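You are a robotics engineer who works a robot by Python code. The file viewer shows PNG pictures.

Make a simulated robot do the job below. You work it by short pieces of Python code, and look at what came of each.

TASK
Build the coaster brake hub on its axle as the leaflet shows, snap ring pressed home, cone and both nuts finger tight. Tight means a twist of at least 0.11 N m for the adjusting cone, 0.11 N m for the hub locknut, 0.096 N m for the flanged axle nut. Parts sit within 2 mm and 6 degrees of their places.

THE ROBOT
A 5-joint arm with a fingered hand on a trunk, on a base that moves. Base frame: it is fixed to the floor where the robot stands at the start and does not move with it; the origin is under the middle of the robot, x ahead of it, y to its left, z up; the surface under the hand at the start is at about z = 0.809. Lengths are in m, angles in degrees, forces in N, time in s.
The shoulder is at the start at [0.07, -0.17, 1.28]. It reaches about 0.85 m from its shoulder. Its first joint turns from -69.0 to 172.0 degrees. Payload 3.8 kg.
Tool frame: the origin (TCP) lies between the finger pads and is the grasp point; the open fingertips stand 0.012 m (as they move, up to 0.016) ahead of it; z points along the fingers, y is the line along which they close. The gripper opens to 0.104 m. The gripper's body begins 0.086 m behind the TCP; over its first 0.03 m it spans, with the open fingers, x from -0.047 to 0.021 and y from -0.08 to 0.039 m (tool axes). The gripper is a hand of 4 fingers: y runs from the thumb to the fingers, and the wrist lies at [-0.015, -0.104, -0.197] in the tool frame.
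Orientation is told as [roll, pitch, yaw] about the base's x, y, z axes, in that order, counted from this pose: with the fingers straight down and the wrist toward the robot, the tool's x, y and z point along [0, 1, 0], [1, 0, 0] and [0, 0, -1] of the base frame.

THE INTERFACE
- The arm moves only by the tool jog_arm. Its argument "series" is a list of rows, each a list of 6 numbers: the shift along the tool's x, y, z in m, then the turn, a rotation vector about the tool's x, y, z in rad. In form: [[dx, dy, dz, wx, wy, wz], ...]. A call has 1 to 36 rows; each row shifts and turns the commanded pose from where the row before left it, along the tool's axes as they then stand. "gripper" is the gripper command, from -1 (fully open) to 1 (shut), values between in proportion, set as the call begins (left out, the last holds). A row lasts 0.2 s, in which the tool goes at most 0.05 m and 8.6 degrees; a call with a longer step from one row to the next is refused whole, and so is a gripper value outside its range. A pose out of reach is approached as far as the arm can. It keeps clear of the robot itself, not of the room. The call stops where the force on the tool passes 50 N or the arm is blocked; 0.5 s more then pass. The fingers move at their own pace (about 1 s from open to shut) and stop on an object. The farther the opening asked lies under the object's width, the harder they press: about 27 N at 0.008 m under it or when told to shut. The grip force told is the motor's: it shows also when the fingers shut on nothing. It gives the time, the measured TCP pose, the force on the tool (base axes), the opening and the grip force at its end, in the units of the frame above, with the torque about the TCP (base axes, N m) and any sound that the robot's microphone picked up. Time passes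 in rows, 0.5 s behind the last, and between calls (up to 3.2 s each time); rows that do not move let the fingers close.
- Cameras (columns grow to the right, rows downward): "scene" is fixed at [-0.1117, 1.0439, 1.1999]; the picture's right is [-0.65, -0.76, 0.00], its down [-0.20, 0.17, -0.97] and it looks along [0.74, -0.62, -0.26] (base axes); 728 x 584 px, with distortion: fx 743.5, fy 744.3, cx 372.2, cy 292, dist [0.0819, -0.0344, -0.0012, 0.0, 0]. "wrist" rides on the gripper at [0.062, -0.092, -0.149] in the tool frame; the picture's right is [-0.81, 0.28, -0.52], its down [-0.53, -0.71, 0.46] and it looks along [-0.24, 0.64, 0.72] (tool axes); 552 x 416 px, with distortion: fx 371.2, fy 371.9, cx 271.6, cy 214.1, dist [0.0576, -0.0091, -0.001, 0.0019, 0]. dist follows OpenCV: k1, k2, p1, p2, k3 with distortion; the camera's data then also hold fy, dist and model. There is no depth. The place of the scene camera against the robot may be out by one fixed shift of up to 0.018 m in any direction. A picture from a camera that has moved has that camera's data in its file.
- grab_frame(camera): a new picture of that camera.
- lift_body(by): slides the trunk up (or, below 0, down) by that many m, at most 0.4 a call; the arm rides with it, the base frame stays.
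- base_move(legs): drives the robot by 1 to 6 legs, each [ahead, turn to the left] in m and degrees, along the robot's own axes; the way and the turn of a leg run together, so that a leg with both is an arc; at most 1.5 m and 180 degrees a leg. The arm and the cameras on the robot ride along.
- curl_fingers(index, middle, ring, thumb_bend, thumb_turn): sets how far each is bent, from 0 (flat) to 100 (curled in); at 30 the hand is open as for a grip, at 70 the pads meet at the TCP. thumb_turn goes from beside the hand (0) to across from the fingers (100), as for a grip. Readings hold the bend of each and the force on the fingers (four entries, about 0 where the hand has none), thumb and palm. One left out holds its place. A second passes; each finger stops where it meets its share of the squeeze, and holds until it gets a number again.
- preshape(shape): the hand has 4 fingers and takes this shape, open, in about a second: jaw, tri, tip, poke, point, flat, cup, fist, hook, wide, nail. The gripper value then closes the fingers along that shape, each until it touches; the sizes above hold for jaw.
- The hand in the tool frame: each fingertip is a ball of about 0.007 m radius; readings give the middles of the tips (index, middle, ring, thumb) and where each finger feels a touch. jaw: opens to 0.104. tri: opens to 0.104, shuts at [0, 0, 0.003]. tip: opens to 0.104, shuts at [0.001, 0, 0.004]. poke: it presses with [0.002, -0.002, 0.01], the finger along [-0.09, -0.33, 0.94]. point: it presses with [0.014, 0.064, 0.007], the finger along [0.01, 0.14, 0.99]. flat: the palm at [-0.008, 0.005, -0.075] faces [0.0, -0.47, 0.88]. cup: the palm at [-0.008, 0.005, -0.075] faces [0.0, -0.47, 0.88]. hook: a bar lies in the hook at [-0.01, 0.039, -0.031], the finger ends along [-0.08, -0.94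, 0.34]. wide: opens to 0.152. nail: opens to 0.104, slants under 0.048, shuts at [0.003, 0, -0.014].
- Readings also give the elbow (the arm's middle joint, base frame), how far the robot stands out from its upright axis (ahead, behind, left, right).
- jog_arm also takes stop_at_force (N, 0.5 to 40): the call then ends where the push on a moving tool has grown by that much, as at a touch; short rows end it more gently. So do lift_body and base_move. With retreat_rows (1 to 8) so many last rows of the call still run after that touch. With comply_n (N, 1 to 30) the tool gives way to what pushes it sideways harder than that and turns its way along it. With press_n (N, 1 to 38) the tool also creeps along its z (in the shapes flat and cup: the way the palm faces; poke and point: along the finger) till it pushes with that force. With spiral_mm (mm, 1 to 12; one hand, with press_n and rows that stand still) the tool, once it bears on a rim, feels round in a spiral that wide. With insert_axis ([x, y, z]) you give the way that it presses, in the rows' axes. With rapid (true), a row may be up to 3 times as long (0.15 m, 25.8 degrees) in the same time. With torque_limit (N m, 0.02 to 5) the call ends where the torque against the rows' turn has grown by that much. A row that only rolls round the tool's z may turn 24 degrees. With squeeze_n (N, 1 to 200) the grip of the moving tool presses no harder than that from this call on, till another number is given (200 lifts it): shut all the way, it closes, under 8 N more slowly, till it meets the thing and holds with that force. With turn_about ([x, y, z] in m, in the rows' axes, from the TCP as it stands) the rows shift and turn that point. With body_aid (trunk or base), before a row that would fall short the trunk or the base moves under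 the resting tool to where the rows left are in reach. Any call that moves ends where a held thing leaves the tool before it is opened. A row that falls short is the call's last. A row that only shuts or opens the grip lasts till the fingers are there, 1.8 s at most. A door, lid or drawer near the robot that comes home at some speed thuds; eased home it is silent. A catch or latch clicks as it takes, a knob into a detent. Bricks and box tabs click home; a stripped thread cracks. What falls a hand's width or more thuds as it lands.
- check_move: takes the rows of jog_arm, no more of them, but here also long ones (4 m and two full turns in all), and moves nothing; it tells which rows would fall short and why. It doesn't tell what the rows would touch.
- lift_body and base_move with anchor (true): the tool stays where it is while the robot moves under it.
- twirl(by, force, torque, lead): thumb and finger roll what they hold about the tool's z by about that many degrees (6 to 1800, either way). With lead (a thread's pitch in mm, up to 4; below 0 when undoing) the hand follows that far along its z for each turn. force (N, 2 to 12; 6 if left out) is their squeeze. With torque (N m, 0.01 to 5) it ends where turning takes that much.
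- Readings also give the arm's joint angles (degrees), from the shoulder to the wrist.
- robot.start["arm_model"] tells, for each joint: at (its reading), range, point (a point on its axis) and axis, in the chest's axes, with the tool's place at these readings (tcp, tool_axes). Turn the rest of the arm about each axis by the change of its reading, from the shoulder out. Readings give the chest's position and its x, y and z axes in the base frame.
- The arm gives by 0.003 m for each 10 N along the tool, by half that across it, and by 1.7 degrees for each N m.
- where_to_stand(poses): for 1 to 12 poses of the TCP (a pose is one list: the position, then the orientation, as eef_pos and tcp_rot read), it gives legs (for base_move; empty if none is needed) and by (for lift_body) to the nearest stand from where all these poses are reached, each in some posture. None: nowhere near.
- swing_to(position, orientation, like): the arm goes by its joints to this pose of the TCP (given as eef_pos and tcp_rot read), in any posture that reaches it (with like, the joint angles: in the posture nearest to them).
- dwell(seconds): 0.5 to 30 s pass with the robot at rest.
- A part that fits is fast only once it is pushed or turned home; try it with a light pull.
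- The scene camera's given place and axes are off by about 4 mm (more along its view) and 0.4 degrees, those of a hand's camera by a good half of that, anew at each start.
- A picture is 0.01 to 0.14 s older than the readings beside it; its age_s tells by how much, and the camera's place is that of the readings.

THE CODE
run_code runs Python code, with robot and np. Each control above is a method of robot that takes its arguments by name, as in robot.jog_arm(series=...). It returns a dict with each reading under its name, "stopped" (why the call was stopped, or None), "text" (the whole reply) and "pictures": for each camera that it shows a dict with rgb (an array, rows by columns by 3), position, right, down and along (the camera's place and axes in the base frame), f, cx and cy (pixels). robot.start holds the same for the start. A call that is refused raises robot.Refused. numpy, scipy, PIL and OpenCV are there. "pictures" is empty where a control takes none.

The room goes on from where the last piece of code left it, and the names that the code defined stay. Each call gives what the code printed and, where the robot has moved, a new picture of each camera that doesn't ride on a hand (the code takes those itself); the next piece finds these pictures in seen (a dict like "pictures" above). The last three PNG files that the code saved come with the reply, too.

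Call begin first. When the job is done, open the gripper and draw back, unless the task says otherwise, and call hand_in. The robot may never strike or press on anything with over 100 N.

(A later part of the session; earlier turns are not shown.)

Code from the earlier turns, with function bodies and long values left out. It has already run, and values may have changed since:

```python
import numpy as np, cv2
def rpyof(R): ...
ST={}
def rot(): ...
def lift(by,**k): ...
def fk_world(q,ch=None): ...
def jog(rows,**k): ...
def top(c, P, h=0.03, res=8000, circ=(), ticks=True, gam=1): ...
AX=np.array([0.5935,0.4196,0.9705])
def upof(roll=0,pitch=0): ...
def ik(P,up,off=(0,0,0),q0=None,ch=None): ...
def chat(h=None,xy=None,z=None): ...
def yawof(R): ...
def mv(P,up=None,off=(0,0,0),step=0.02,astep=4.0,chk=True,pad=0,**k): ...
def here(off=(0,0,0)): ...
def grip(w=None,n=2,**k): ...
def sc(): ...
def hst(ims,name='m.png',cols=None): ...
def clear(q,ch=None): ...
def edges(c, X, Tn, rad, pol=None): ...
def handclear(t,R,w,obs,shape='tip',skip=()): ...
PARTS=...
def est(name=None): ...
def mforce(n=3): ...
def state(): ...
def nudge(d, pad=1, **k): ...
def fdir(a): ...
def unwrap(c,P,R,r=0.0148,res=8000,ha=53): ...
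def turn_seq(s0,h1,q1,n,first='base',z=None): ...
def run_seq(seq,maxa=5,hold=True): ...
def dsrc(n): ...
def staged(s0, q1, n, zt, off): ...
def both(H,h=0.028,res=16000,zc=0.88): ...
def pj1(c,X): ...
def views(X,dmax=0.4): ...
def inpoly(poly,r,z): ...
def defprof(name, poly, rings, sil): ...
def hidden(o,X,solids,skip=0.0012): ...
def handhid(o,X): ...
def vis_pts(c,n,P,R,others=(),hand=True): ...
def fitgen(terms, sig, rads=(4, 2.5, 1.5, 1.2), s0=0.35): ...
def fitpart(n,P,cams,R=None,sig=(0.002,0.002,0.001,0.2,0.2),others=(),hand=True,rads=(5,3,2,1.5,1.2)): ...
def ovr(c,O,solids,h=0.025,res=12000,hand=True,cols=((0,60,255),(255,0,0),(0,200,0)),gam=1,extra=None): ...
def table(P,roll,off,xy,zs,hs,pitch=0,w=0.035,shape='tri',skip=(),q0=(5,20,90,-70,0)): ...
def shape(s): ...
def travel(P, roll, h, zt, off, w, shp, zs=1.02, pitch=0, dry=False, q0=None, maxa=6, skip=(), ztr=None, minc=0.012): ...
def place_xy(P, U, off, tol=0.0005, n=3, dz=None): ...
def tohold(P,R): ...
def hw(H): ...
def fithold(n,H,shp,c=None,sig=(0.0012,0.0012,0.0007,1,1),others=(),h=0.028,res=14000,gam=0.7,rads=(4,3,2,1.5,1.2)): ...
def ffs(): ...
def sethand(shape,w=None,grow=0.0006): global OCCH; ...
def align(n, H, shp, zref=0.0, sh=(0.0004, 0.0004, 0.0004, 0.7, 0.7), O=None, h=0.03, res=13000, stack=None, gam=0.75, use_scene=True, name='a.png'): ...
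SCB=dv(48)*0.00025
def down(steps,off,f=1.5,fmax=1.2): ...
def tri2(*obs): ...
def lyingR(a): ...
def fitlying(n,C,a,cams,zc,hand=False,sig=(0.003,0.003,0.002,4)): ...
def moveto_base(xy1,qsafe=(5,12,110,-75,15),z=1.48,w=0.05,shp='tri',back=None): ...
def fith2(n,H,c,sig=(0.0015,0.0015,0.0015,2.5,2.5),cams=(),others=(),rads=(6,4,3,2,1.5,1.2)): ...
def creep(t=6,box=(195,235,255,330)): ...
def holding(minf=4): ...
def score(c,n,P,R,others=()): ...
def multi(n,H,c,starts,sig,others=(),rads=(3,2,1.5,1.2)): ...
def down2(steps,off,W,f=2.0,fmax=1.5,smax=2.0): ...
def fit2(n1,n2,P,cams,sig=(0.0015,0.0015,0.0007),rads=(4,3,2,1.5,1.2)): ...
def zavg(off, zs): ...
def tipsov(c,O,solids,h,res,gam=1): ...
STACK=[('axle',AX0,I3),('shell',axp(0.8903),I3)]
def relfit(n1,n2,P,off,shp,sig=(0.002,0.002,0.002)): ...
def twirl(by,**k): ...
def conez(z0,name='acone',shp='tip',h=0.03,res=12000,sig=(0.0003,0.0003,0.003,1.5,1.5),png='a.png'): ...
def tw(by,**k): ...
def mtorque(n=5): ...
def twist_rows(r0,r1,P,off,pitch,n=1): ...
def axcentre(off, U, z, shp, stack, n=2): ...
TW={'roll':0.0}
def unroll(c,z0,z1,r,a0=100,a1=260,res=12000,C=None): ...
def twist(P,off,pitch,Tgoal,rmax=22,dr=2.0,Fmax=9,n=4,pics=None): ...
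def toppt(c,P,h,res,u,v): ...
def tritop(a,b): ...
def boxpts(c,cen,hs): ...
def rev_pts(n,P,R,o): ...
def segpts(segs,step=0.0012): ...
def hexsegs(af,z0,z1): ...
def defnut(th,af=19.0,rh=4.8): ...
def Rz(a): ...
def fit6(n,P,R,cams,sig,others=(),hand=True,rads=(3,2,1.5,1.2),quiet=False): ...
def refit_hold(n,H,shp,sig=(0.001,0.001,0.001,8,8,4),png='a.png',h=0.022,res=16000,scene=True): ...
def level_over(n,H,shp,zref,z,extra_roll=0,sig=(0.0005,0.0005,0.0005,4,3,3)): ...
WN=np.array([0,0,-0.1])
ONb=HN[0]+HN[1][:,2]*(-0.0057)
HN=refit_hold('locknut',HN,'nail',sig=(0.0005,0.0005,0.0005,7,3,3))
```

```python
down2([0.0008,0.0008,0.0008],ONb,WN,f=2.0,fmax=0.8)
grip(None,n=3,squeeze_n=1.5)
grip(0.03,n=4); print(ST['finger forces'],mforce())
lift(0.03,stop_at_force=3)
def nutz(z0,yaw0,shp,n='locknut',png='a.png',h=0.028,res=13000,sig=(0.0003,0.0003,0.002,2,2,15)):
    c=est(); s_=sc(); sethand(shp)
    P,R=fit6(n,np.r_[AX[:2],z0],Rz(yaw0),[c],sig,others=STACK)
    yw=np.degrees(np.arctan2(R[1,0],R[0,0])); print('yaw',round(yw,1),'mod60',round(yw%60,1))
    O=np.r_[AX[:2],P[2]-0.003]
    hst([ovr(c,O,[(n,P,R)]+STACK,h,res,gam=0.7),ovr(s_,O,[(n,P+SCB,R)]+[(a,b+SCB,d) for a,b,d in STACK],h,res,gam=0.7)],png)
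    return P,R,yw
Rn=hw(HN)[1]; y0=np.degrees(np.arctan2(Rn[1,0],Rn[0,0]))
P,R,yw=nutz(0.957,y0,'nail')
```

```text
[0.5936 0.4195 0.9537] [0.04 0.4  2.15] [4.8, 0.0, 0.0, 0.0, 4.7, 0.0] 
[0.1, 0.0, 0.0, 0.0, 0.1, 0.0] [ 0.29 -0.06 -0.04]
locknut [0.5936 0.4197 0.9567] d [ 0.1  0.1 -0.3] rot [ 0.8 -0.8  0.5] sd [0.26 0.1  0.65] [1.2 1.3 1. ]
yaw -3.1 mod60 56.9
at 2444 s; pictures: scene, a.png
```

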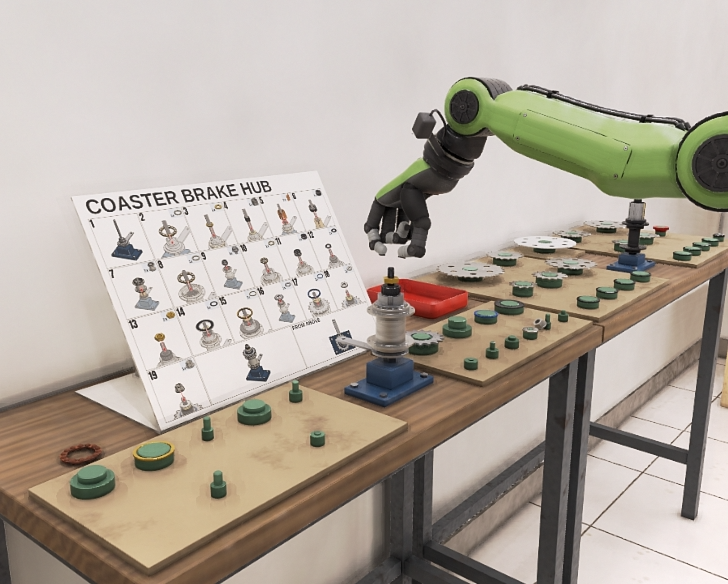

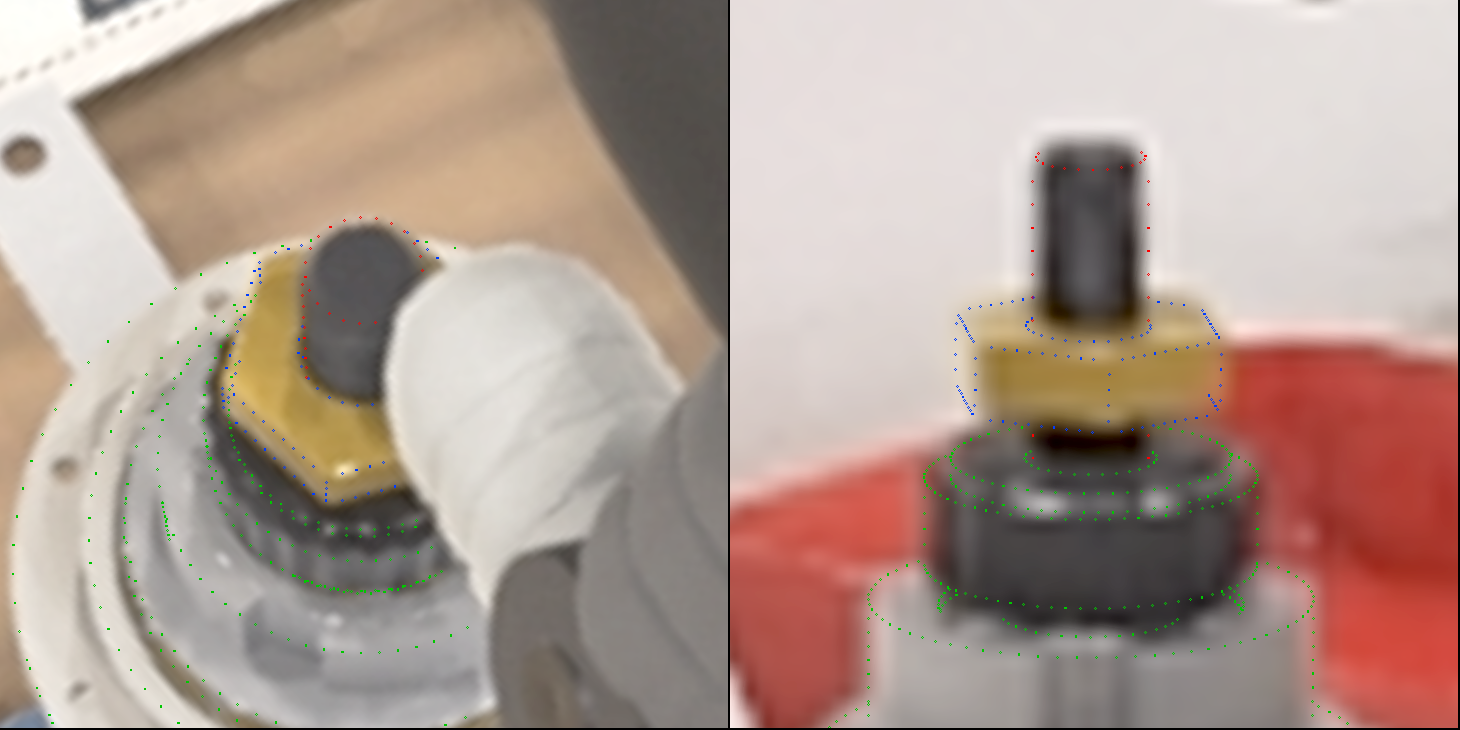

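```python
lift(0.01)
shape('tip'); grip(0.032,n=3)
OPt=np.array([0,-0.0003,0.0036]); U2=upof(0,-1.8)
est(); mv(np.r_[AX[:2],0.992],U2,OPt,1)
c=place_xy(np.r_[AX[:2],0.99],U2,OPt); print(here(OPt))
m=zavg(OPt,[0.015,0.01,0.005,0.004])
P,R,yw=nutz(0.9567,yw,'tip'); print(here(OPt),ST['fingertips'])
```

```text
[0.5935 0.42   0.9917]
avg [0.5937 0.4201 0.9581] [0.2 0.1 0.4]
locknut [0.5935 0.4194 0.9574] d [ 0.  -0.2  0.7] rot [2.7 2.  0.4] sd [0.27 0.09 0.4 ] [1.1 1.1 1. ]
yaw -2.7 mod60 57.3
[0.5938 0.4201 0.9584] [[0.0003, 0.0227, 0.0046], [-0.0091, -0.0044, -0.0472], [-0.0254, -0.007, -0.0554], [0.0006, -0.0244, 0.0028]]
at 2455 s; pictures: scene, a.png
```

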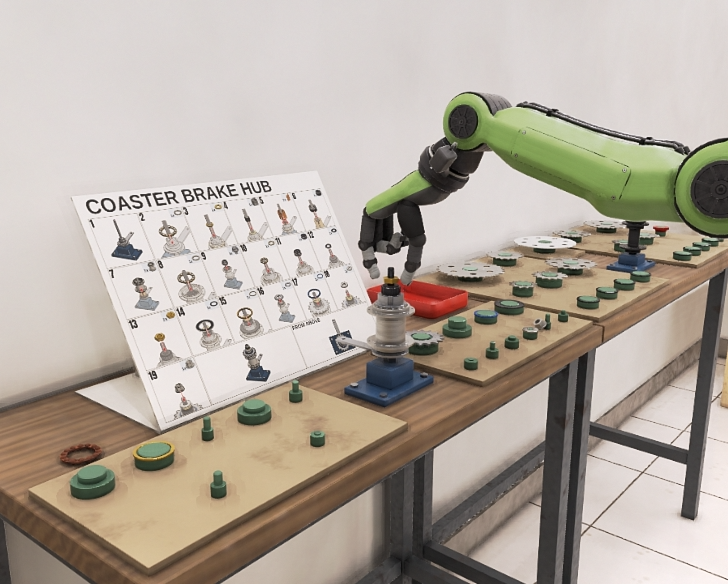

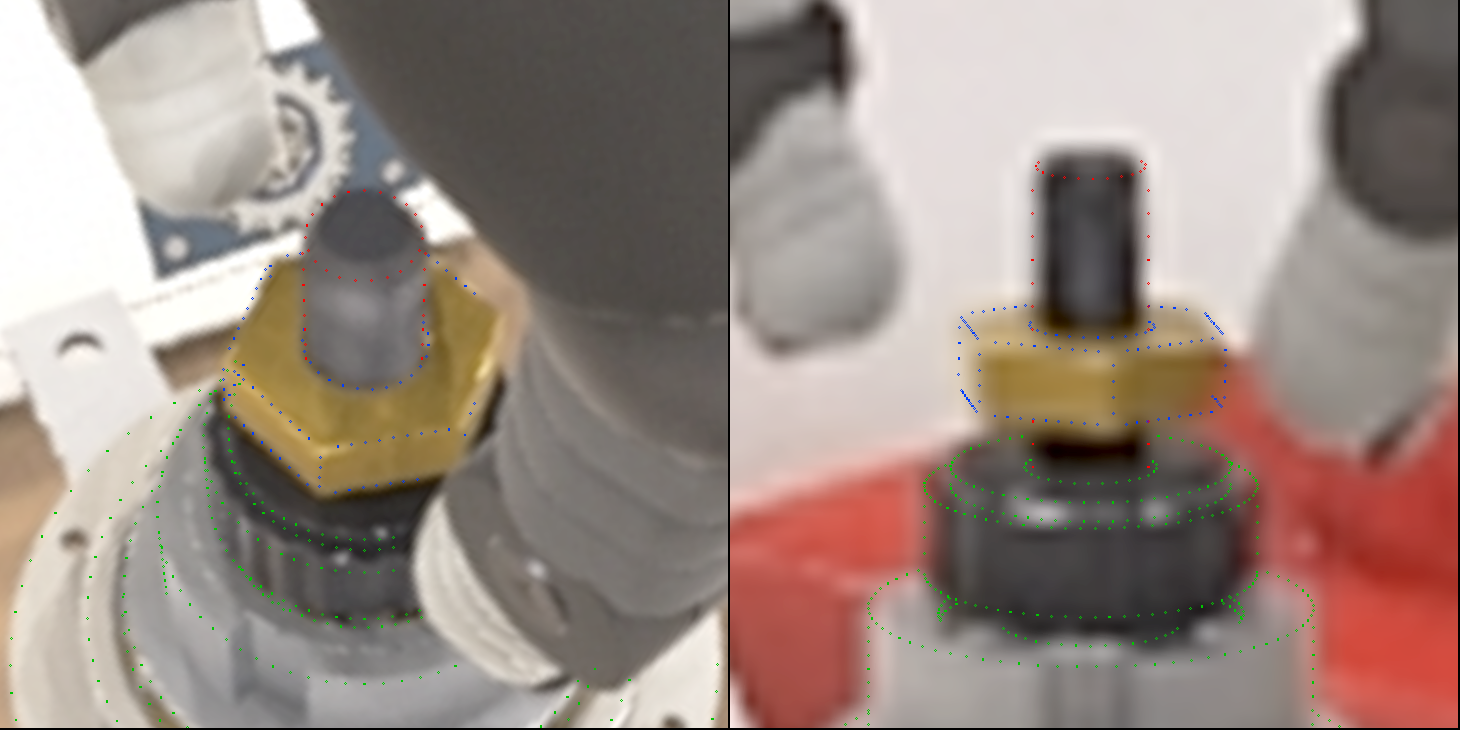

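```python
nudge([-0.0002,-0.0004,0]); lift(-0.0042,stop_at_force=2)
r=tw(360,force=5,lead=0.6)
def nutscan(z0,shp,n='locknut',**k):
    c=est(); sethand(shp); out=[]
    for y in (0,15,30,45):
        P,R=fit6(n,np.r_[AX[:2],z0],Rz(y),[c],(0.0003,0.0003,0.002,1,1,12),others=STACK,quiet=True)
        X,T=vis_pts(c,n,P,R,list(STACK),True); Xw=X@R.T+P
        nn,e,w=edges(c,Xw,T@R.T+P,Xw+np.array((0.0001,0.0002,0.0003)),1.2)
        out.append((float(np.mean(w)),np.degrees(np.arctan2(R[1,0],R[0,0])),P[2]))
    out.sort(reverse=True); print(np.round(out,4).tolist())
    return nutz(out[0][2],out[0][1],shp,n=n,sig=(0.0003,0.0003,0.002,1,1,5),**k)
P,R,yw=nutscan(0.956,'tip'); print(here(OPt))
```

```text
STOPPED: it turns too hard, or the strokes slip, at about 0.03 N m
{'stopped': 'it turns too hard, or the strokes slip, at about 0.03 N m', 'time': 2463.3, 'eef_pos': [0.5923, 0.421, 0.958], 'ft_force': [-0.9, -0.1, -0.3], 'mean force': [1.53, 0.45, 0.2], 'ft_torque': [-0.01, 0.01, -0.02], 'opening': 0.0272, 'grip_force': 0.1, 'bend': [60.0, 90.0, 92.0, 59.0, 100.0], 'finger forces': [0.0, 0.1, 0.0, 0.1, 0.0, 0.0], 'fingertips': [[0.0004, 0.0198, 0.0042], [-0.0075, -0.0025, -0.0423], [-0.0252, -0.007, -0.0514], [0.0005, -0.0223, 0.0028]], 'fingers rolled': 88.0, 'strokes': 2}
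Traceback (most recent call last):
  File "code400", line 12, in <module>
    P,R,yw=nutscan(0.956,'tip'); print(here(OPt))
           ~~~~~~~^^^^^^^^^^^^^
  File "code400", line 8, in nutscan
    nn,e,w=edges(c,Xw,T@R.T+P,Xw+np.array((0.0001,0.0002,0.0003)),1.2)
           ~~~~~^^^^^^^^^^^^^^^^^^^^^^^^^^^^^^^^^^^^^^^^^^^^^^^^^^^^^^
ValueError: The truth value of an array with more than one element is ambiguous. Use a.any() or a.all()
at 2463 s; pictures: scene
```

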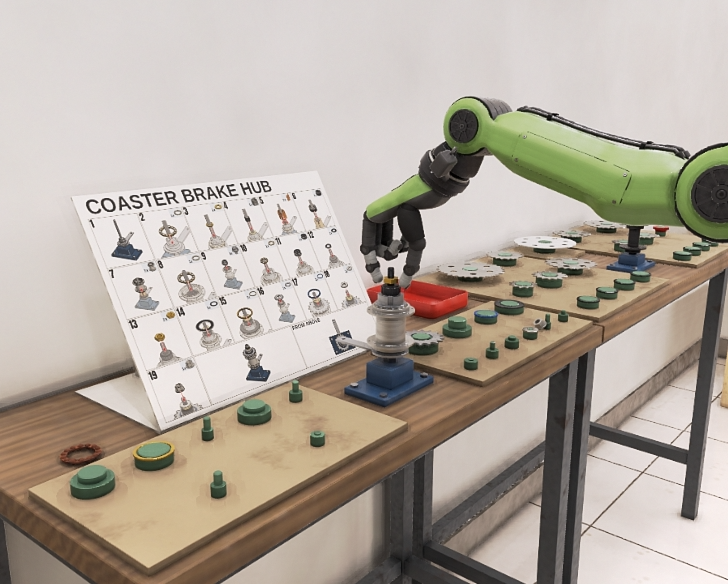

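```python
dsrc('score'); dsrc('edges')
c=est(); s_=sc(); O=np.r_[AX[:2],0.954]
print(here(OPt),rpyof(rot()))
hst([ovr(c,O,[],0.028,13000,gam=0.7),ovr(s_,O,[],0.028,13000,gam=0.7),top(c,np.r_[AX[:2],0.957],0.02,18000)],'a.png')
```

```text
score : vis_pts ('c', 'n') ('P', 'R') others True () =>('X', 'T'); ('X', 'R') T @ P + =>Xw; edges ('c', 'Xw') ('T', 'R') T @ P + Xw (0.0001, 0.0002, 0.0003) + 1.5 () =>('nn', 'e'); =>w; pj c np array c position [] () Rc c () Xw () e - nn * sum 1 () =>d; float w np exp d neg d * 0.25 / () * sum () len X () / () ret
edges : np array c position [] () Rc c () =>('R_', 'C_'); pj ('c', 'C_') ('R_', 'X') () =>a; pj ('c', 'C_') ('R_', 'Tn') 0 [] () a - =>t; pj ('c', 'C_') ('R_', 'Tn') 1 [] () a - =>o; np c_ t None None 1 [] t None None 0 [] neg [] =>('n', 'n'); np linalg norm n 1 ('axis',) () None None None [] /= =>('n', 'n'); np sign ('n', 'o') * sum 1 () () None None None [] *= =>n; np arange rad neg 1.5 - rad 1.51 + 0.25 () =>('s', 'a'); None None None [] s None None None None [] n None None None [] * + =>Pp; c rgb [] shape None 2 =>('H', 'Wd'); Pp (Ellipsis, 0) [] min 1 () 0 > Pp (Ellipsis, 1) [] min 1 () 0 > & Pp (Ellipsis, 0) [] max 1 () Wd 1 - < & Pp (Ellipsis, 1) [] max 1 () H 1 - < & =>ok; np stack range 3 () =>k; map_coordinates c rgb [] Ellipsis k [] astype float () Pp (Ellipsis, 1) [] Pp (Ellipsis, 0) [] 1 nearest ('order', 'mode') () ; =>k; -1 () =>I; gaussian_filter1d I 2.0 1 1 ('axis', 'order') () 4 * =>g; pol ? np linalg norm g 2 ('axis',) () np maximum g np array pol float () @ 0 () =>m; m np exp -0.5 ('s', 'rad') 1.0 * / 2 ** * () * =>w; 0 w None None np abs s () rad > w argmax 1 () =>k; range 3 () =>_; np arange len k () () =>i; np clip k m i np minimum k 1 + len s () 1 - () [] m i k [] > 1 * + m i k 1 - [] m i k [] > 1 * -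 1 len s () 2 - () =>k; ; np arange len k () () =>i; m i k 1 - [] 2 m i k [] * - m i k 1 + [] + =>den; np where den -1e-06 < 0.5 m i k 1 - [] m i k 1 + [] - * np minimum den -1e-06 () / 0 () =>d; ('n', 'a') ('n', 's') k [] np clip d -1 1 () 0.25 * + None None None [] * + np clip m i k [] 20 / 0 1 () ok * ret ; =>k;
[0.5929 0.4203 0.9535] [ 0.  -1.8 16.8]
at 2463 s; pictures: a.png
```

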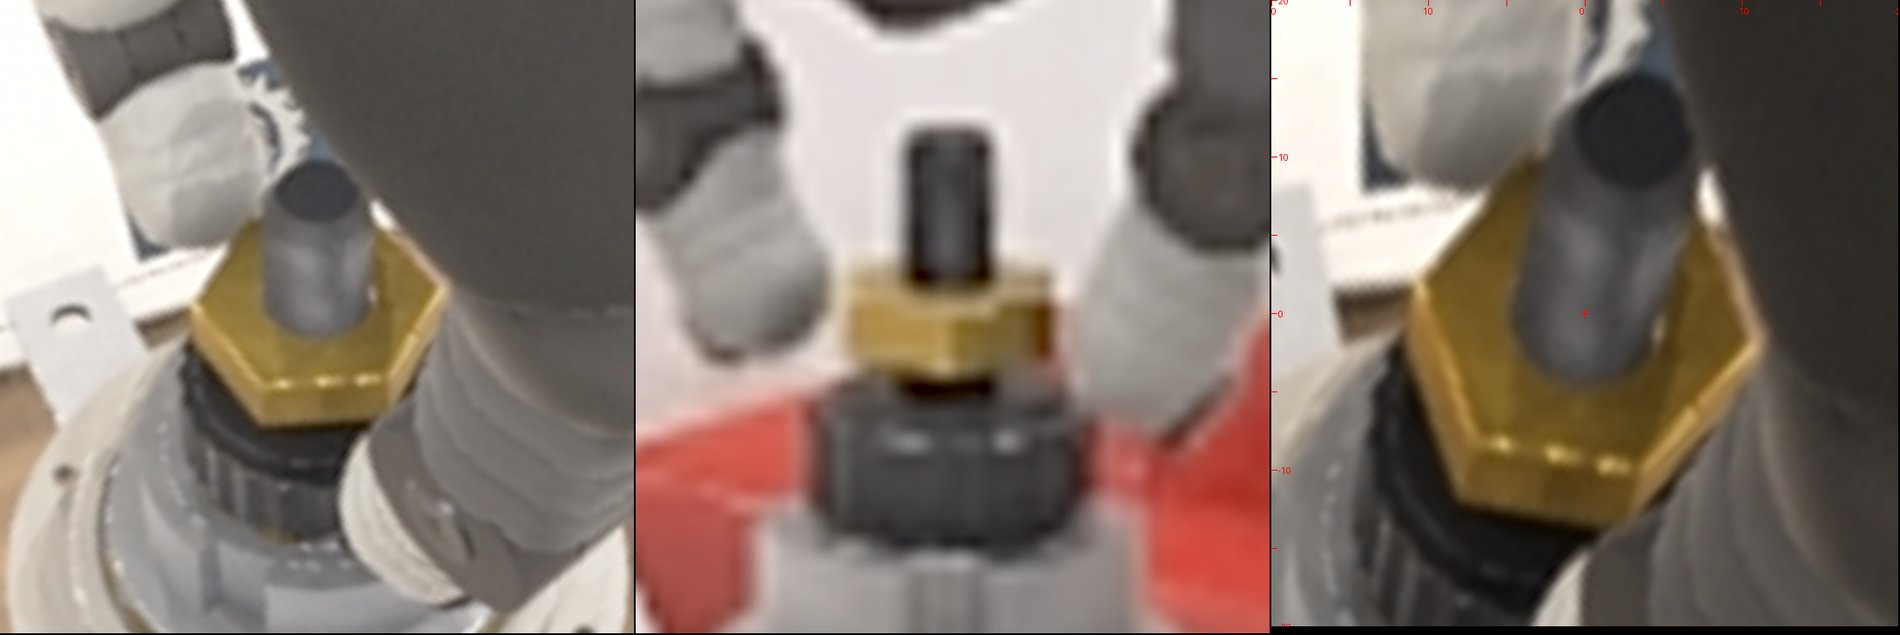

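```python
def nutscan(z0,shp,n='locknut',**k):
    c=est(); sethand(shp); out=[]
    for y in (0,15,30,45):
        P,R=fit6(n,np.r_[AX[:2],z0],Rz(y),[c],(0.0003,0.0003,0.002,1,1,12),others=STACK,quiet=True)
        out.append((score(c,n,P,R,list(STACK)),np.degrees(np.arctan2(R[1,0],R[0,0])),P[2]))
    out.sort(reverse=True); print(np.round(out,4).tolist())
    return nutz(out[0][2],out[0][1],shp,n=n,sig=(0.0003,0.0003,0.002,2,2,5),**k)
import inspect; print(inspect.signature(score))
P,R,yw=nutscan(0.9567,'tip',png='b.png'); print(here(OPt))
r=tw(120,force=8,lead=0.6)
P,R,yw=nutscan(0.9565,'tip'); print(here(OPt))
```

```text
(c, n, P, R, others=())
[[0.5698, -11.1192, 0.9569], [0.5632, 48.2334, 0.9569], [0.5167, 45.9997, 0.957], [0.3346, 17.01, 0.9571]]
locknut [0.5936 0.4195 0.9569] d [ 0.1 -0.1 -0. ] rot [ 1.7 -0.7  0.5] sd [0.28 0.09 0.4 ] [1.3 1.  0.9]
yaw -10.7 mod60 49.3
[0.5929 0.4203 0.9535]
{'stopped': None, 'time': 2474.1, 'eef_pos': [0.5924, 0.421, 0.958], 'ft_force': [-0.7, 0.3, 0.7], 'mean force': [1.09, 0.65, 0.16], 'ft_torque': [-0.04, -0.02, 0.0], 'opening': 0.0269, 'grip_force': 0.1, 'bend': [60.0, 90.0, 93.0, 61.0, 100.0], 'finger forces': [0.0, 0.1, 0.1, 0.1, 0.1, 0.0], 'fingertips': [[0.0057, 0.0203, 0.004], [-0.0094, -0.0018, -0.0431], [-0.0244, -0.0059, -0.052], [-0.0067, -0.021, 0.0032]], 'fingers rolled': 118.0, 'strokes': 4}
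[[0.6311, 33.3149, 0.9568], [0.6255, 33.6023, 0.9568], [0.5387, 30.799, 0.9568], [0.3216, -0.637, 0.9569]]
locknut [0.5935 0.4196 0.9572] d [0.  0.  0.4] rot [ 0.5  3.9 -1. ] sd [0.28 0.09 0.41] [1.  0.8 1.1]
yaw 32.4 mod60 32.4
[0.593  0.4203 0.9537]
at 2474 s; pictures: scene, b.png, a.png
```

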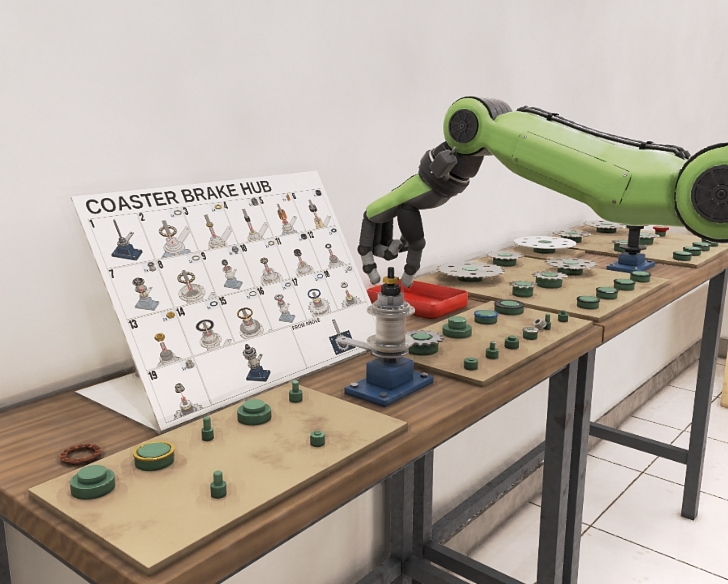

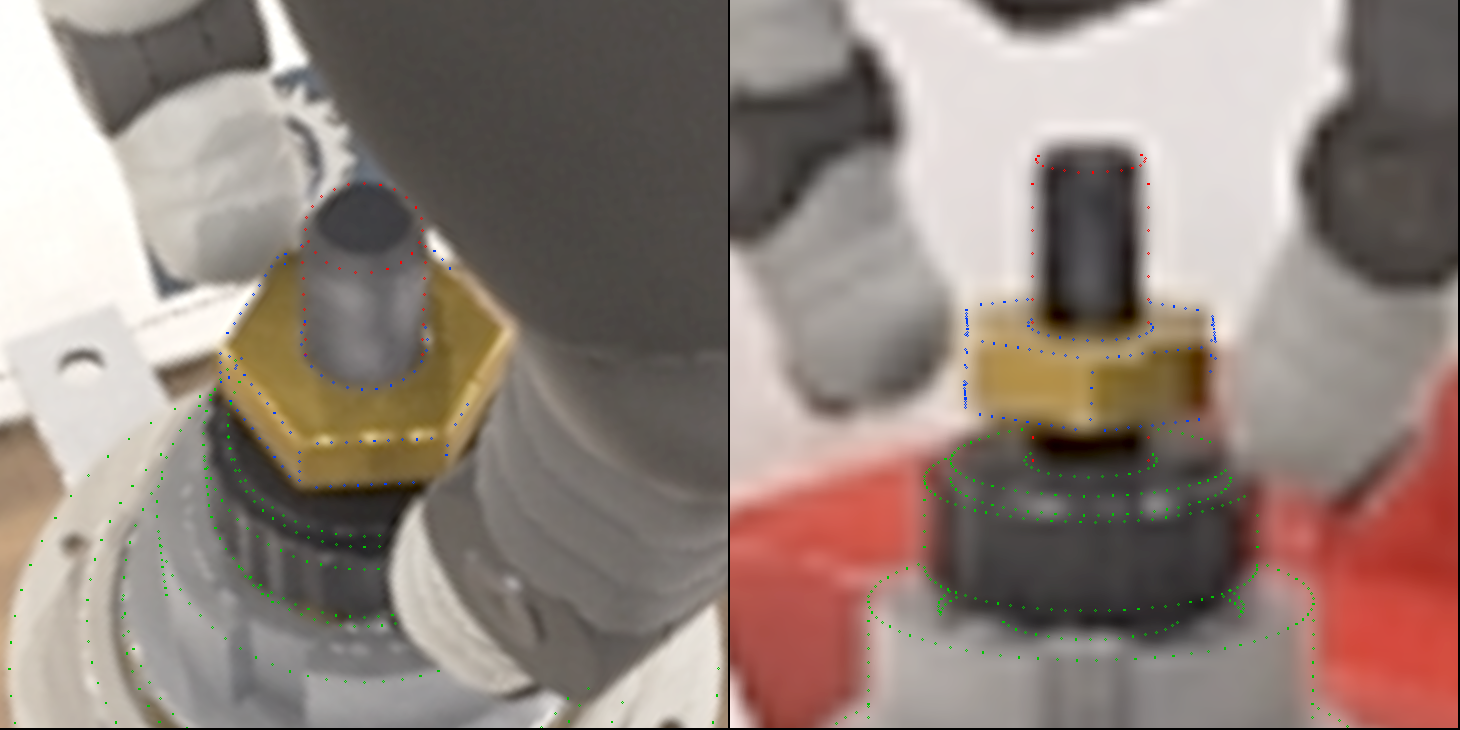

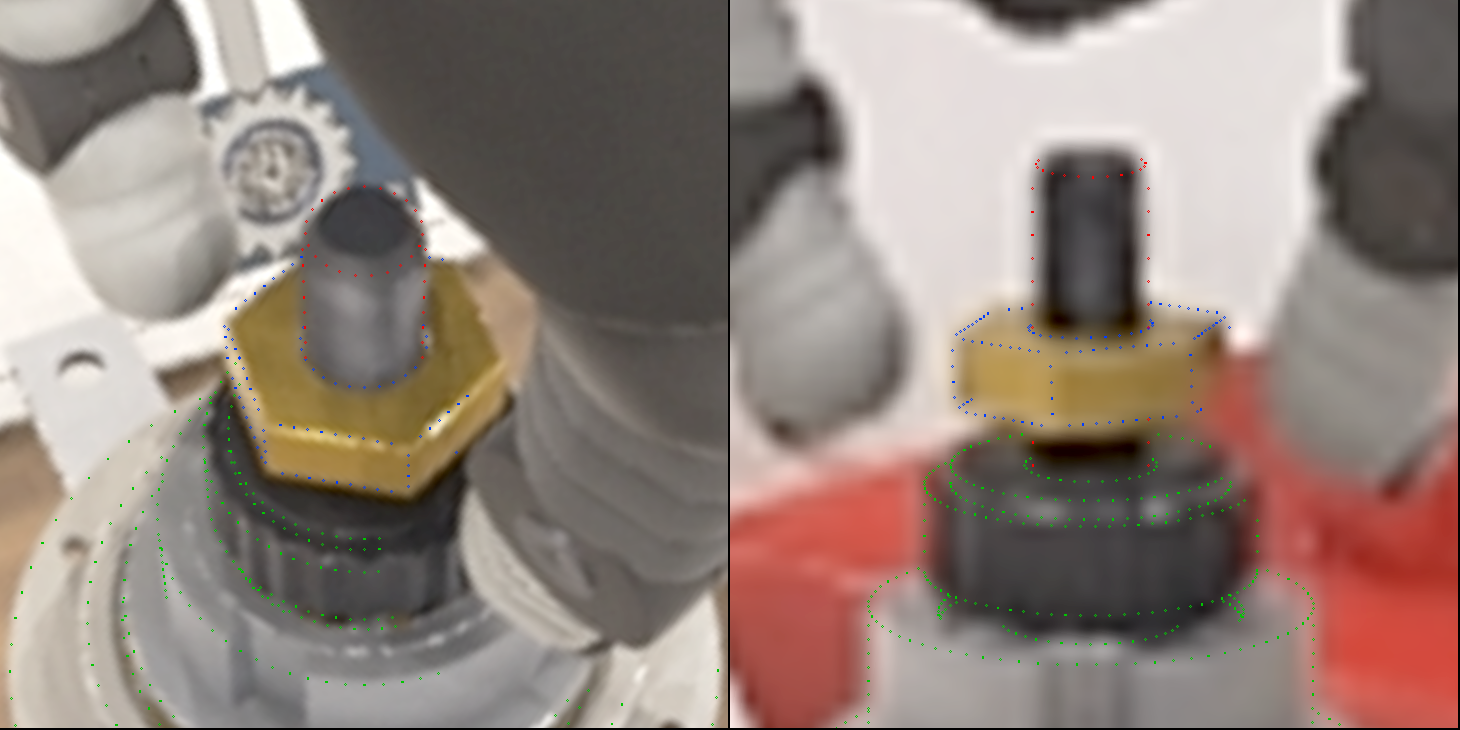

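```python
nudge([0.0006,0.0,0])
r=tw(360,force=8,lead=1.2)
P,R,yw=nutscan(0.956,'tip'); print(here(OPt))
```

```text
{'stopped': None, 'time': 2497.2, 'eef_pos': [0.5934, 0.4205, 0.9573], 'ft_force': [-0.6, 0.1, 0.3], 'mean force': [0.37, 0.09, 0.24], 'ft_torque': [-0.01, -0.01, -0.01], 'opening': 0.0202, 'grip_force': 0.1, 'bend': [61.0, 89.0, 92.0, 65.0, 100.0], 'finger forces': [0.0, 0.0, 0.0, 0.0, 0.0, 0.0], 'fingertips': [[0.0069, 0.0182, 0.0046], [-0.0088, -0.0018, -0.0424], [-0.0253, -0.0066, -0.0499], [-0.0083, -0.0189, 0.0033]], 'fingers rolled': 360.0, 'strokes': 10}
[[0.6176, 35.5845, 0.9563], [0.6137, 35.6722, 0.9563], [0.5892, 33.9672, 0.9564], [0.4503, -14.2323, 0.9565]]
locknut [0.5935 0.4196 0.9564] d [ 0.  -0.   0.1] rot [0.6 0.7 0.2] sd [0.28 0.09 0.41] [1.2 1.1 1.3]
yaw 35.8 mod60 35.8
[0.5935 0.4203 0.9528]
at 2497 s; pictures: scene, a.png
```

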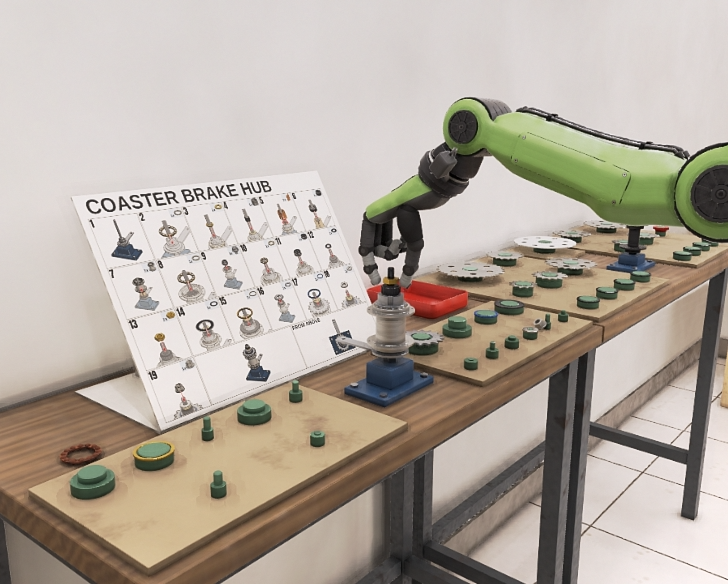

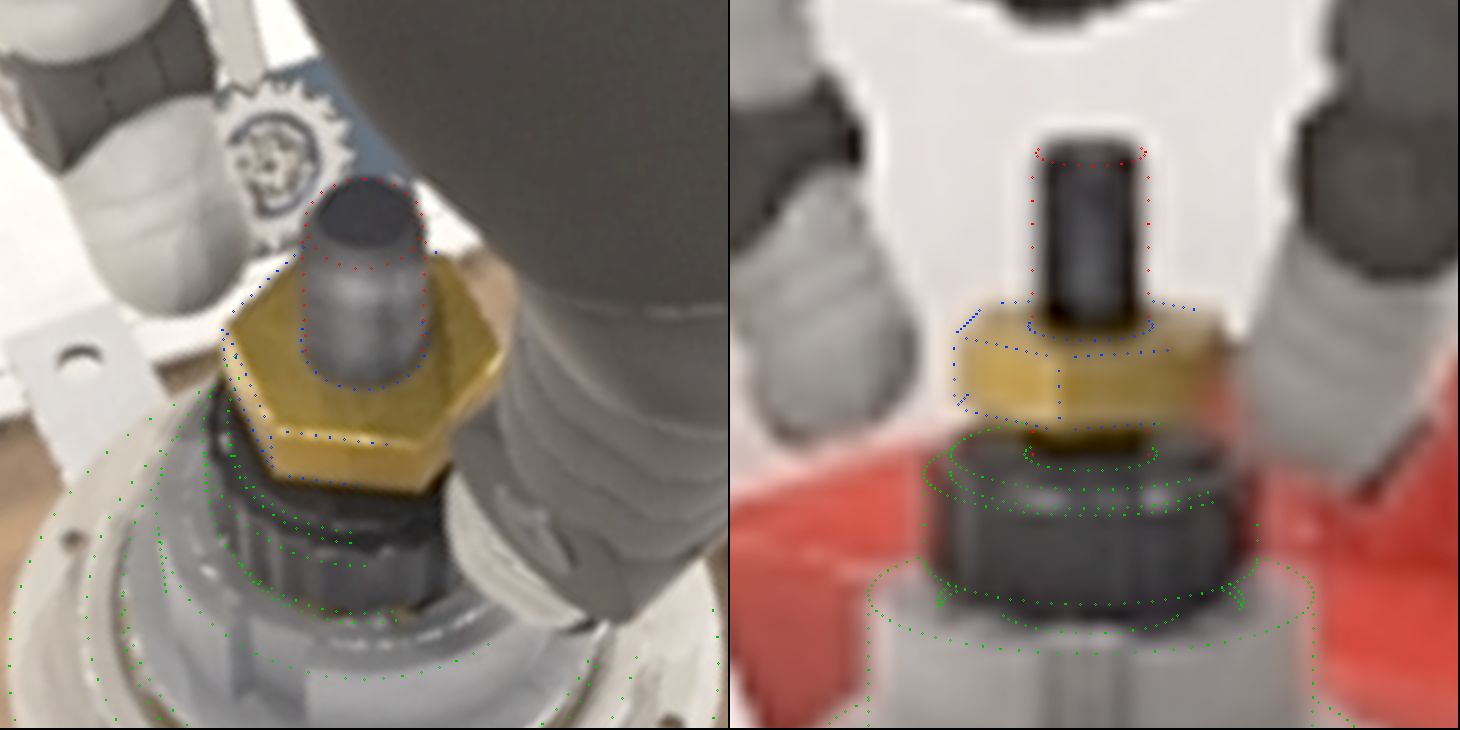

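```python
r=tw(720,force=8,lead=0.1)
P,R,yw=nutscan(0.955,'tip'); print(here(OPt))
```

```text
{'stopped': None, 'time': 2537.3, 'eef_pos': [0.5934, 0.4203, 0.9574], 'ft_force': [0.0, -0.2, 1.3], 'mean force': [0.48, 0.72, 0.2], 'ft_torque': [-0.01, -0.02, -0.01], 'opening': 0.0162, 'grip_force': 0.0, 'bend': [60.0, 90.0, 92.0, 65.0, 100.0], 'finger forces': [0.1, 0.0, 0.0, 0.0, 0.1, 0.0], 'fingertips': [[0.0055, 0.0192, 0.0048], [-0.0094, -0.0008, -0.042], [-0.0253, -0.0066, -0.0499], [-0.0054, -0.0208, 0.0046]], 'fingers rolled': 719.0, 'strokes': 19}
[[0.5266, 32.079, 0.9556], [0.5179, 31.6695, 0.9556], [0.516, 31.2623, 0.9556], [0.3862, 20.5974, 0.9557]]
locknut [0.5935 0.4196 0.9556] d [ 0. -0.  0.] rot [ 0.6  0.4 -0.2] sd [0.28 0.1  0.42] [1.2 1.2 1.3]
yaw 31.9 mod60 31.9
[0.5936 0.4201 0.9528]
at 2537 s; pictures: scene, a.png
```

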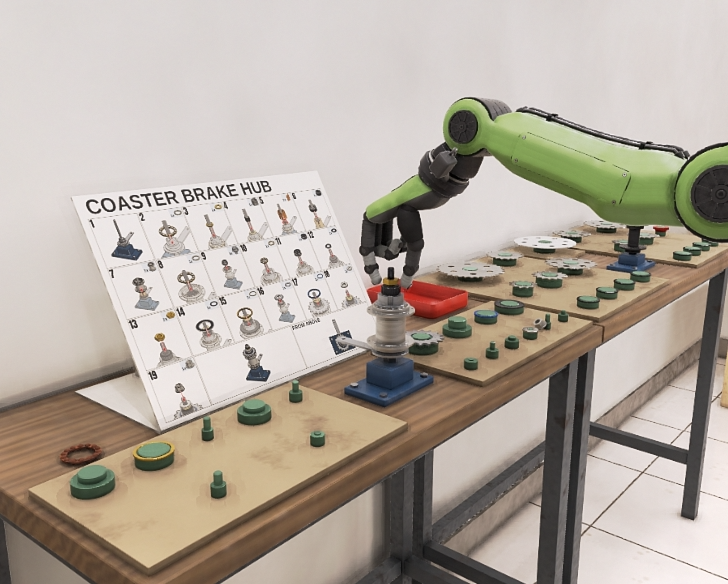

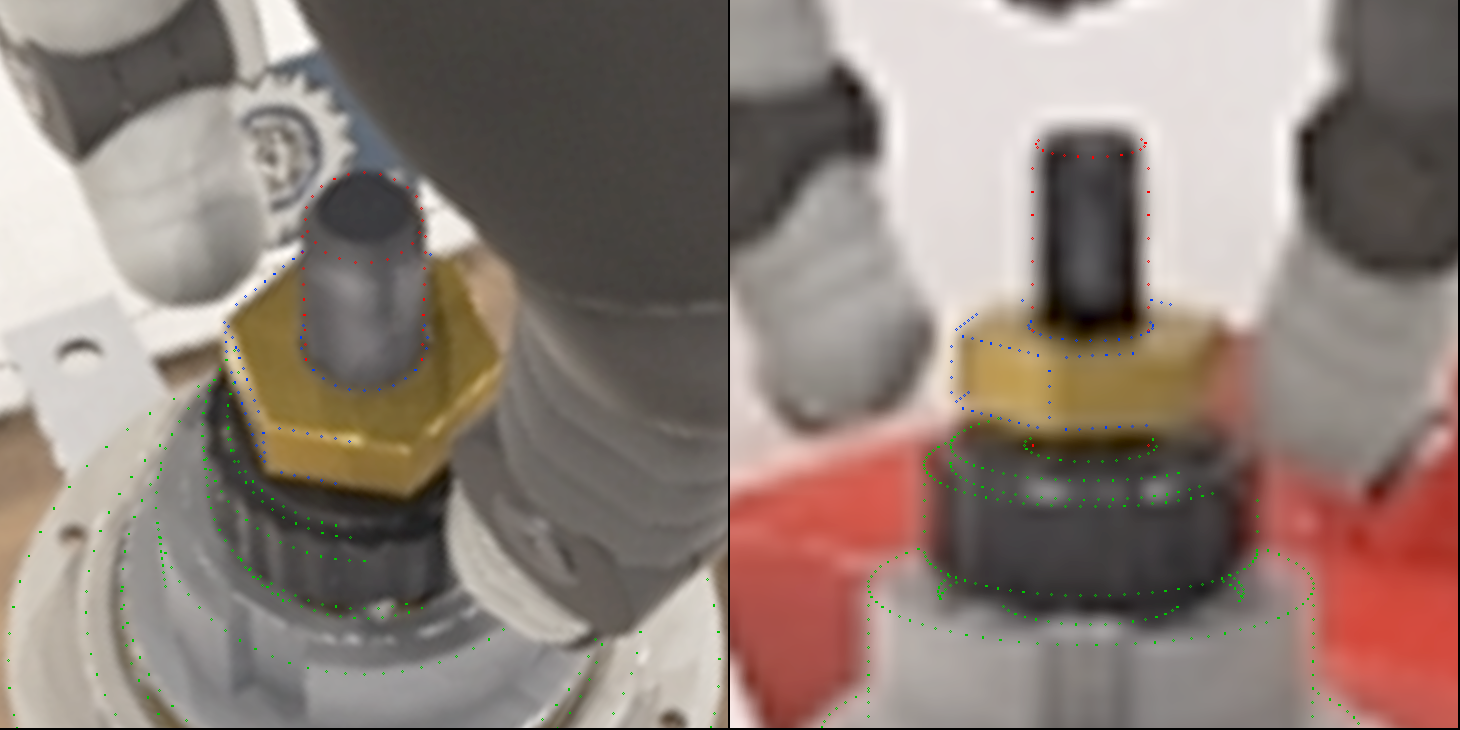

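```python
Pg=np.r_[AX[:2],0.9528]; OPs=np.array([0,-0.001,0.0036]); PS=-2.5
h0,xy,z0,q=state(); ch=chat(h0,xy,z0)
PARTS2={k:v for k,v in PARTS.items() if k not in('hub3',)}
for roll in (-20,-15,-10,0,10,20,25,30):
    q1,e,R1=ik(Pg,upof(roll,PS),OPs,q,ch); p,R=fk_world(q1,ch)
    print(roll,round(yawof(R1),1),np.round(q1,1),round(e,5),clear(q1,ch),handclear(p,R,0.028,PARTS,'tip',())[:3])
grip(0.029,n=3)
est(); mv(Pg,upof(0,PS),OPs,1); TW['roll']=0
c=est(); print(here(OPs))
```

```text
-20 42.1 [ 12.1  -5.5  93.7 -62.5 -37.5] 0.0 (0.083, 'wrist-axle') [(2.3, 'thumb0', 'hub3'), (5.1, 'index0', 'hub3'), (7.5, 'thumb0', 'axle')]
-15 36.5 [ 13.4  -4.9  92.9 -64.6 -29.9] 0.0 (0.082, 'wrist-axle') [(2.3, 'thumb0', 'hub3'), (5.1, 'index0', 'hub3'), (7.5, 'thumb0', 'axle')]
-10 30.2 [ 14.2  -4.3  92.3 -66.1 -21.9] 0.0 (0.082, 'wrist-axle') [(2.3, 'thumb0', 'hub3'), (5.1, 'index0', 'hub3'), (7.5, 'thumb0', 'axle')]
0 16.3 [ 14.6  -3.1  91.9 -67.2  -4.7] 0.0 (0.082, 'wrist-axle') [(2.3, 'thumb0', 'hub3'), (5.1, 'index0', 'hub3'), (7.5, 'thumb0', 'axle')]
10 2.4 [ 13.1  -2.   92.9 -65.5  12.5] 0.0 (0.083, 'wrist-axle') [(2.3, 'thumb0', 'hub3'), (5.1, 'index0', 'hub3'), (7.5, 'thumb0', 'axle')]
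20 -9.9 [ 10.2  -1.2  94.5 -61.1  27.9] 0.0 (0.084, 'wrist-axle') [(2.3, 'thumb0', 'hub3'), (5.1, 'index0', 'hub3'), (7.5, 'thumb0', 'axle')]
25 -15.1 [  8.4  -0.9  95.3 -57.8  34.8] 0.0 (0.085, 'wrist-axle') [(2.2, 'thumb0', 'hub3'), (5.1, 'index0', 'hub3'), (7.5, 'thumb0', 'axle')]
30 -19.7 [  6.5  -0.7  95.7 -53.9  41. ] 0.0 (0.086, 'wrist-axle') [(2.2, 'thumb0', 'hub3'), (5.1, 'index0', 'hub3'), (7.5, 'thumb0', 'axle')]
[0.5938 0.4207 0.9526]
at 2539 s; pictures: scene
```

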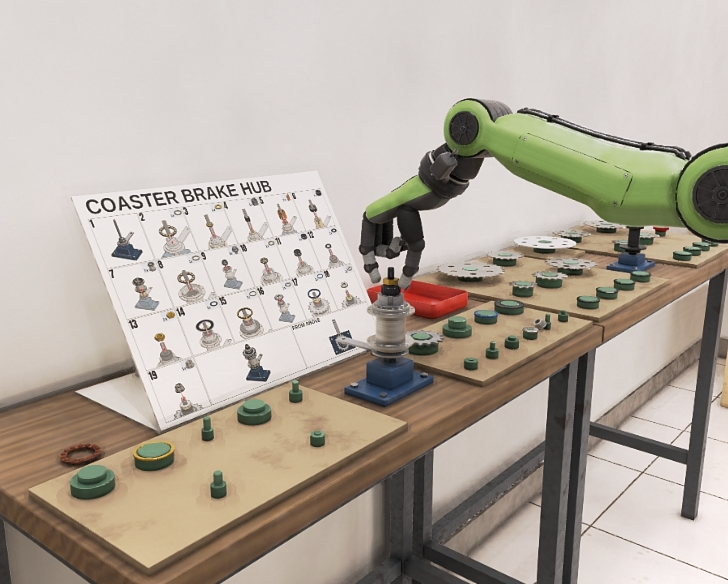

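```python
def roll_to(r1,P,off,pitch,step=3.5,**k):
    n=max(1,int(np.ceil(abs(r1-TW['roll'])/step)))
    r_=jog(twist_rows(TW['roll'],r1,P,off,pitch,n=n)+[[0]*6],**k); TW['roll']=r1; return r_
nudge([-0.0002,-0.0008,0.0002])
for r1 in (-9,-18,0,14,27,0):
    r_=roll_to(r1,Pg,OPs,PS); c=est()
    print(r1,c['n'],np.round((here(OPs)-Pg)*1e3,1),np.round(rpyof(rot()),1),ST['finger forces'],[k for k in r_ if 'reach' in k])
```

```text
-9 53 [ 0.4 -0.1  0.1] [-9.2 -2.2 29.3] [0.0, 0.1, 0.0, 0.0, 0.0, 0.1] []
-18 50 [ 0.6 -0.3 -0.3] [-18.2  -2.5  40.1] [0.1, 0.0, 0.1, 0.0, 0.0, 0.1] []
0 49 [ 0.5 -0.8 -0.4] [-0.3 -2.5 16.5] [0.1, 0.0, 0.0, 0.0, 0.0, 0.0] []
14 58 [ 0.3 -1.  -0.6] [13.8 -2.6 -2.6] [0.0, 0.0, 0.0, 0.1, 0.0, 0.0] []
27 70 [-0.4 -0.9 -0.3] [ 26.7  -2.6 -16.7] [0.0, 0.1, 0.0, 0.0, 0.0, 0.1] []
0 49 [-0.1 -1.5 -0.9] [-0.3 -2.5 16.7] [0.0, 0.0, 0.0, 0.0, 0.0, 0.0] []
at 2548 s; pictures: scene
```

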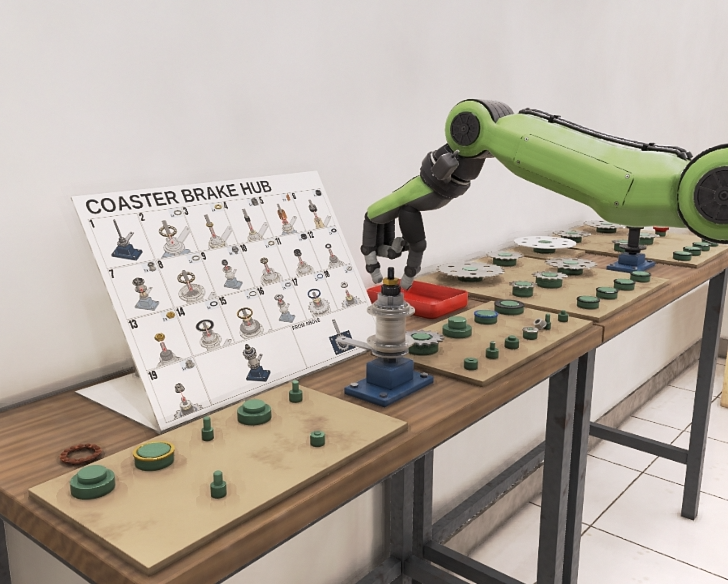

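```python
def recentre(P,off,tol=0.0003):
    for i in range(2):
        c=est(); d=np.array(P)-here(off)
        if np.abs(d).max()<tol+0.0001*i*3 or i==1: break
        nudge(d*(0.9 if c['n']>=12 else 0.5))
    return c
def cycle(z,r0=-18,r1=27,sq=4,w=0.029,bias=(0,0.0003,0.0002)):
    P=np.r_[AX[:2],z]
    if abs(TW['roll']-r0)>0.01: roll_to(r0,P,OPs,PS,step=4.2)
    recentre(P+bias,OPs); e0=(here(OPs)-P)*1e3
    grip(None,n=4,squeeze_n=sq); f0=list(ST['finger forces']); op0=ST['opening']
    r_=roll_to(r1,P,OPs,PS,step=3.5)
    T,F=mtorque(2); f1=list(ST['finger forces']); op1=ST['opening']; tc=ST.get('touch')
    grip(w,n=2)
    print('e0',np.round(e0,1),'op %.1f %.1f'%(op0*1e3,op1*1e3),'ff',f0[0],f0[4],f1[0],f1[4],'Tz %.3f'%T[2],'F',np.round(F,1),None if not tc else [None if t is None else np.round(np.array(t)*1e3).tolist() for t in (tc[0],tc[3])],r_['stopped'])
    return T[2],F
for i in range(4):
    Tz,F=cycle(0.9526)
    if Tz>0.035 or np.linalg.norm(F)>4: break
roll_to(0,Pg,OPs,PS)
P,R,yw=nutscan(0.955,'tip'); print(here(OPs))
```

```text
e0 [ 0.7  0.2 -0.6] op 10.4 11.3 ff 5.1 4.7 5.5 4.4 Tz 0.025 F [ 1.4 -0.  -0.3] [[-0.0, 8.0, 5.0], [0.0, -11.0, 4.0]] None
e0 [-0.2  0.3 -0.3] op 15.1 14.6 ff 3.3 3.4 4.6 2.8 Tz 0.025 F [1.8 0.9 0.7] [[-0.0, 10.0, 3.0], [1.0, -10.0, 5.0]] None
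e0 [ 0.5 -0.1 -1.2] op 18.2 17.8 ff 2.5 2.6 3.1 2.3 Tz 0.000 F [0.8 0.1 0.6] [[1.0, 9.0, 4.0], [-0.0, -11.0, 2.0]] None
e0 [0.  0.4 0.4] op 13.0 13.1 ff 4.7 5.5 5.2 4.4 Tz 0.030 F [ 0.4  0.5 -0.2] [[-0.0, 9.0, 5.0], [0.0, -11.0, 4.0]] None
[[0.5931, -10.3547, 0.9546], [0.5733, 48.6507, 0.9546], [0.5238, -5.8635, 0.9547], [0.5087, 44.9392, 0.9548]]
locknut [0.5936 0.4196 0.9546] d [0.1 0.  0. ] rot [-0.5 -0.  -0.7] sd [0.28 0.09 0.39] [1.2 1.  1. ]
yaw -11.0 mod60 49.0
[0.5941 0.419  0.9526]
at 2590 s; pictures: scene, a.png
```

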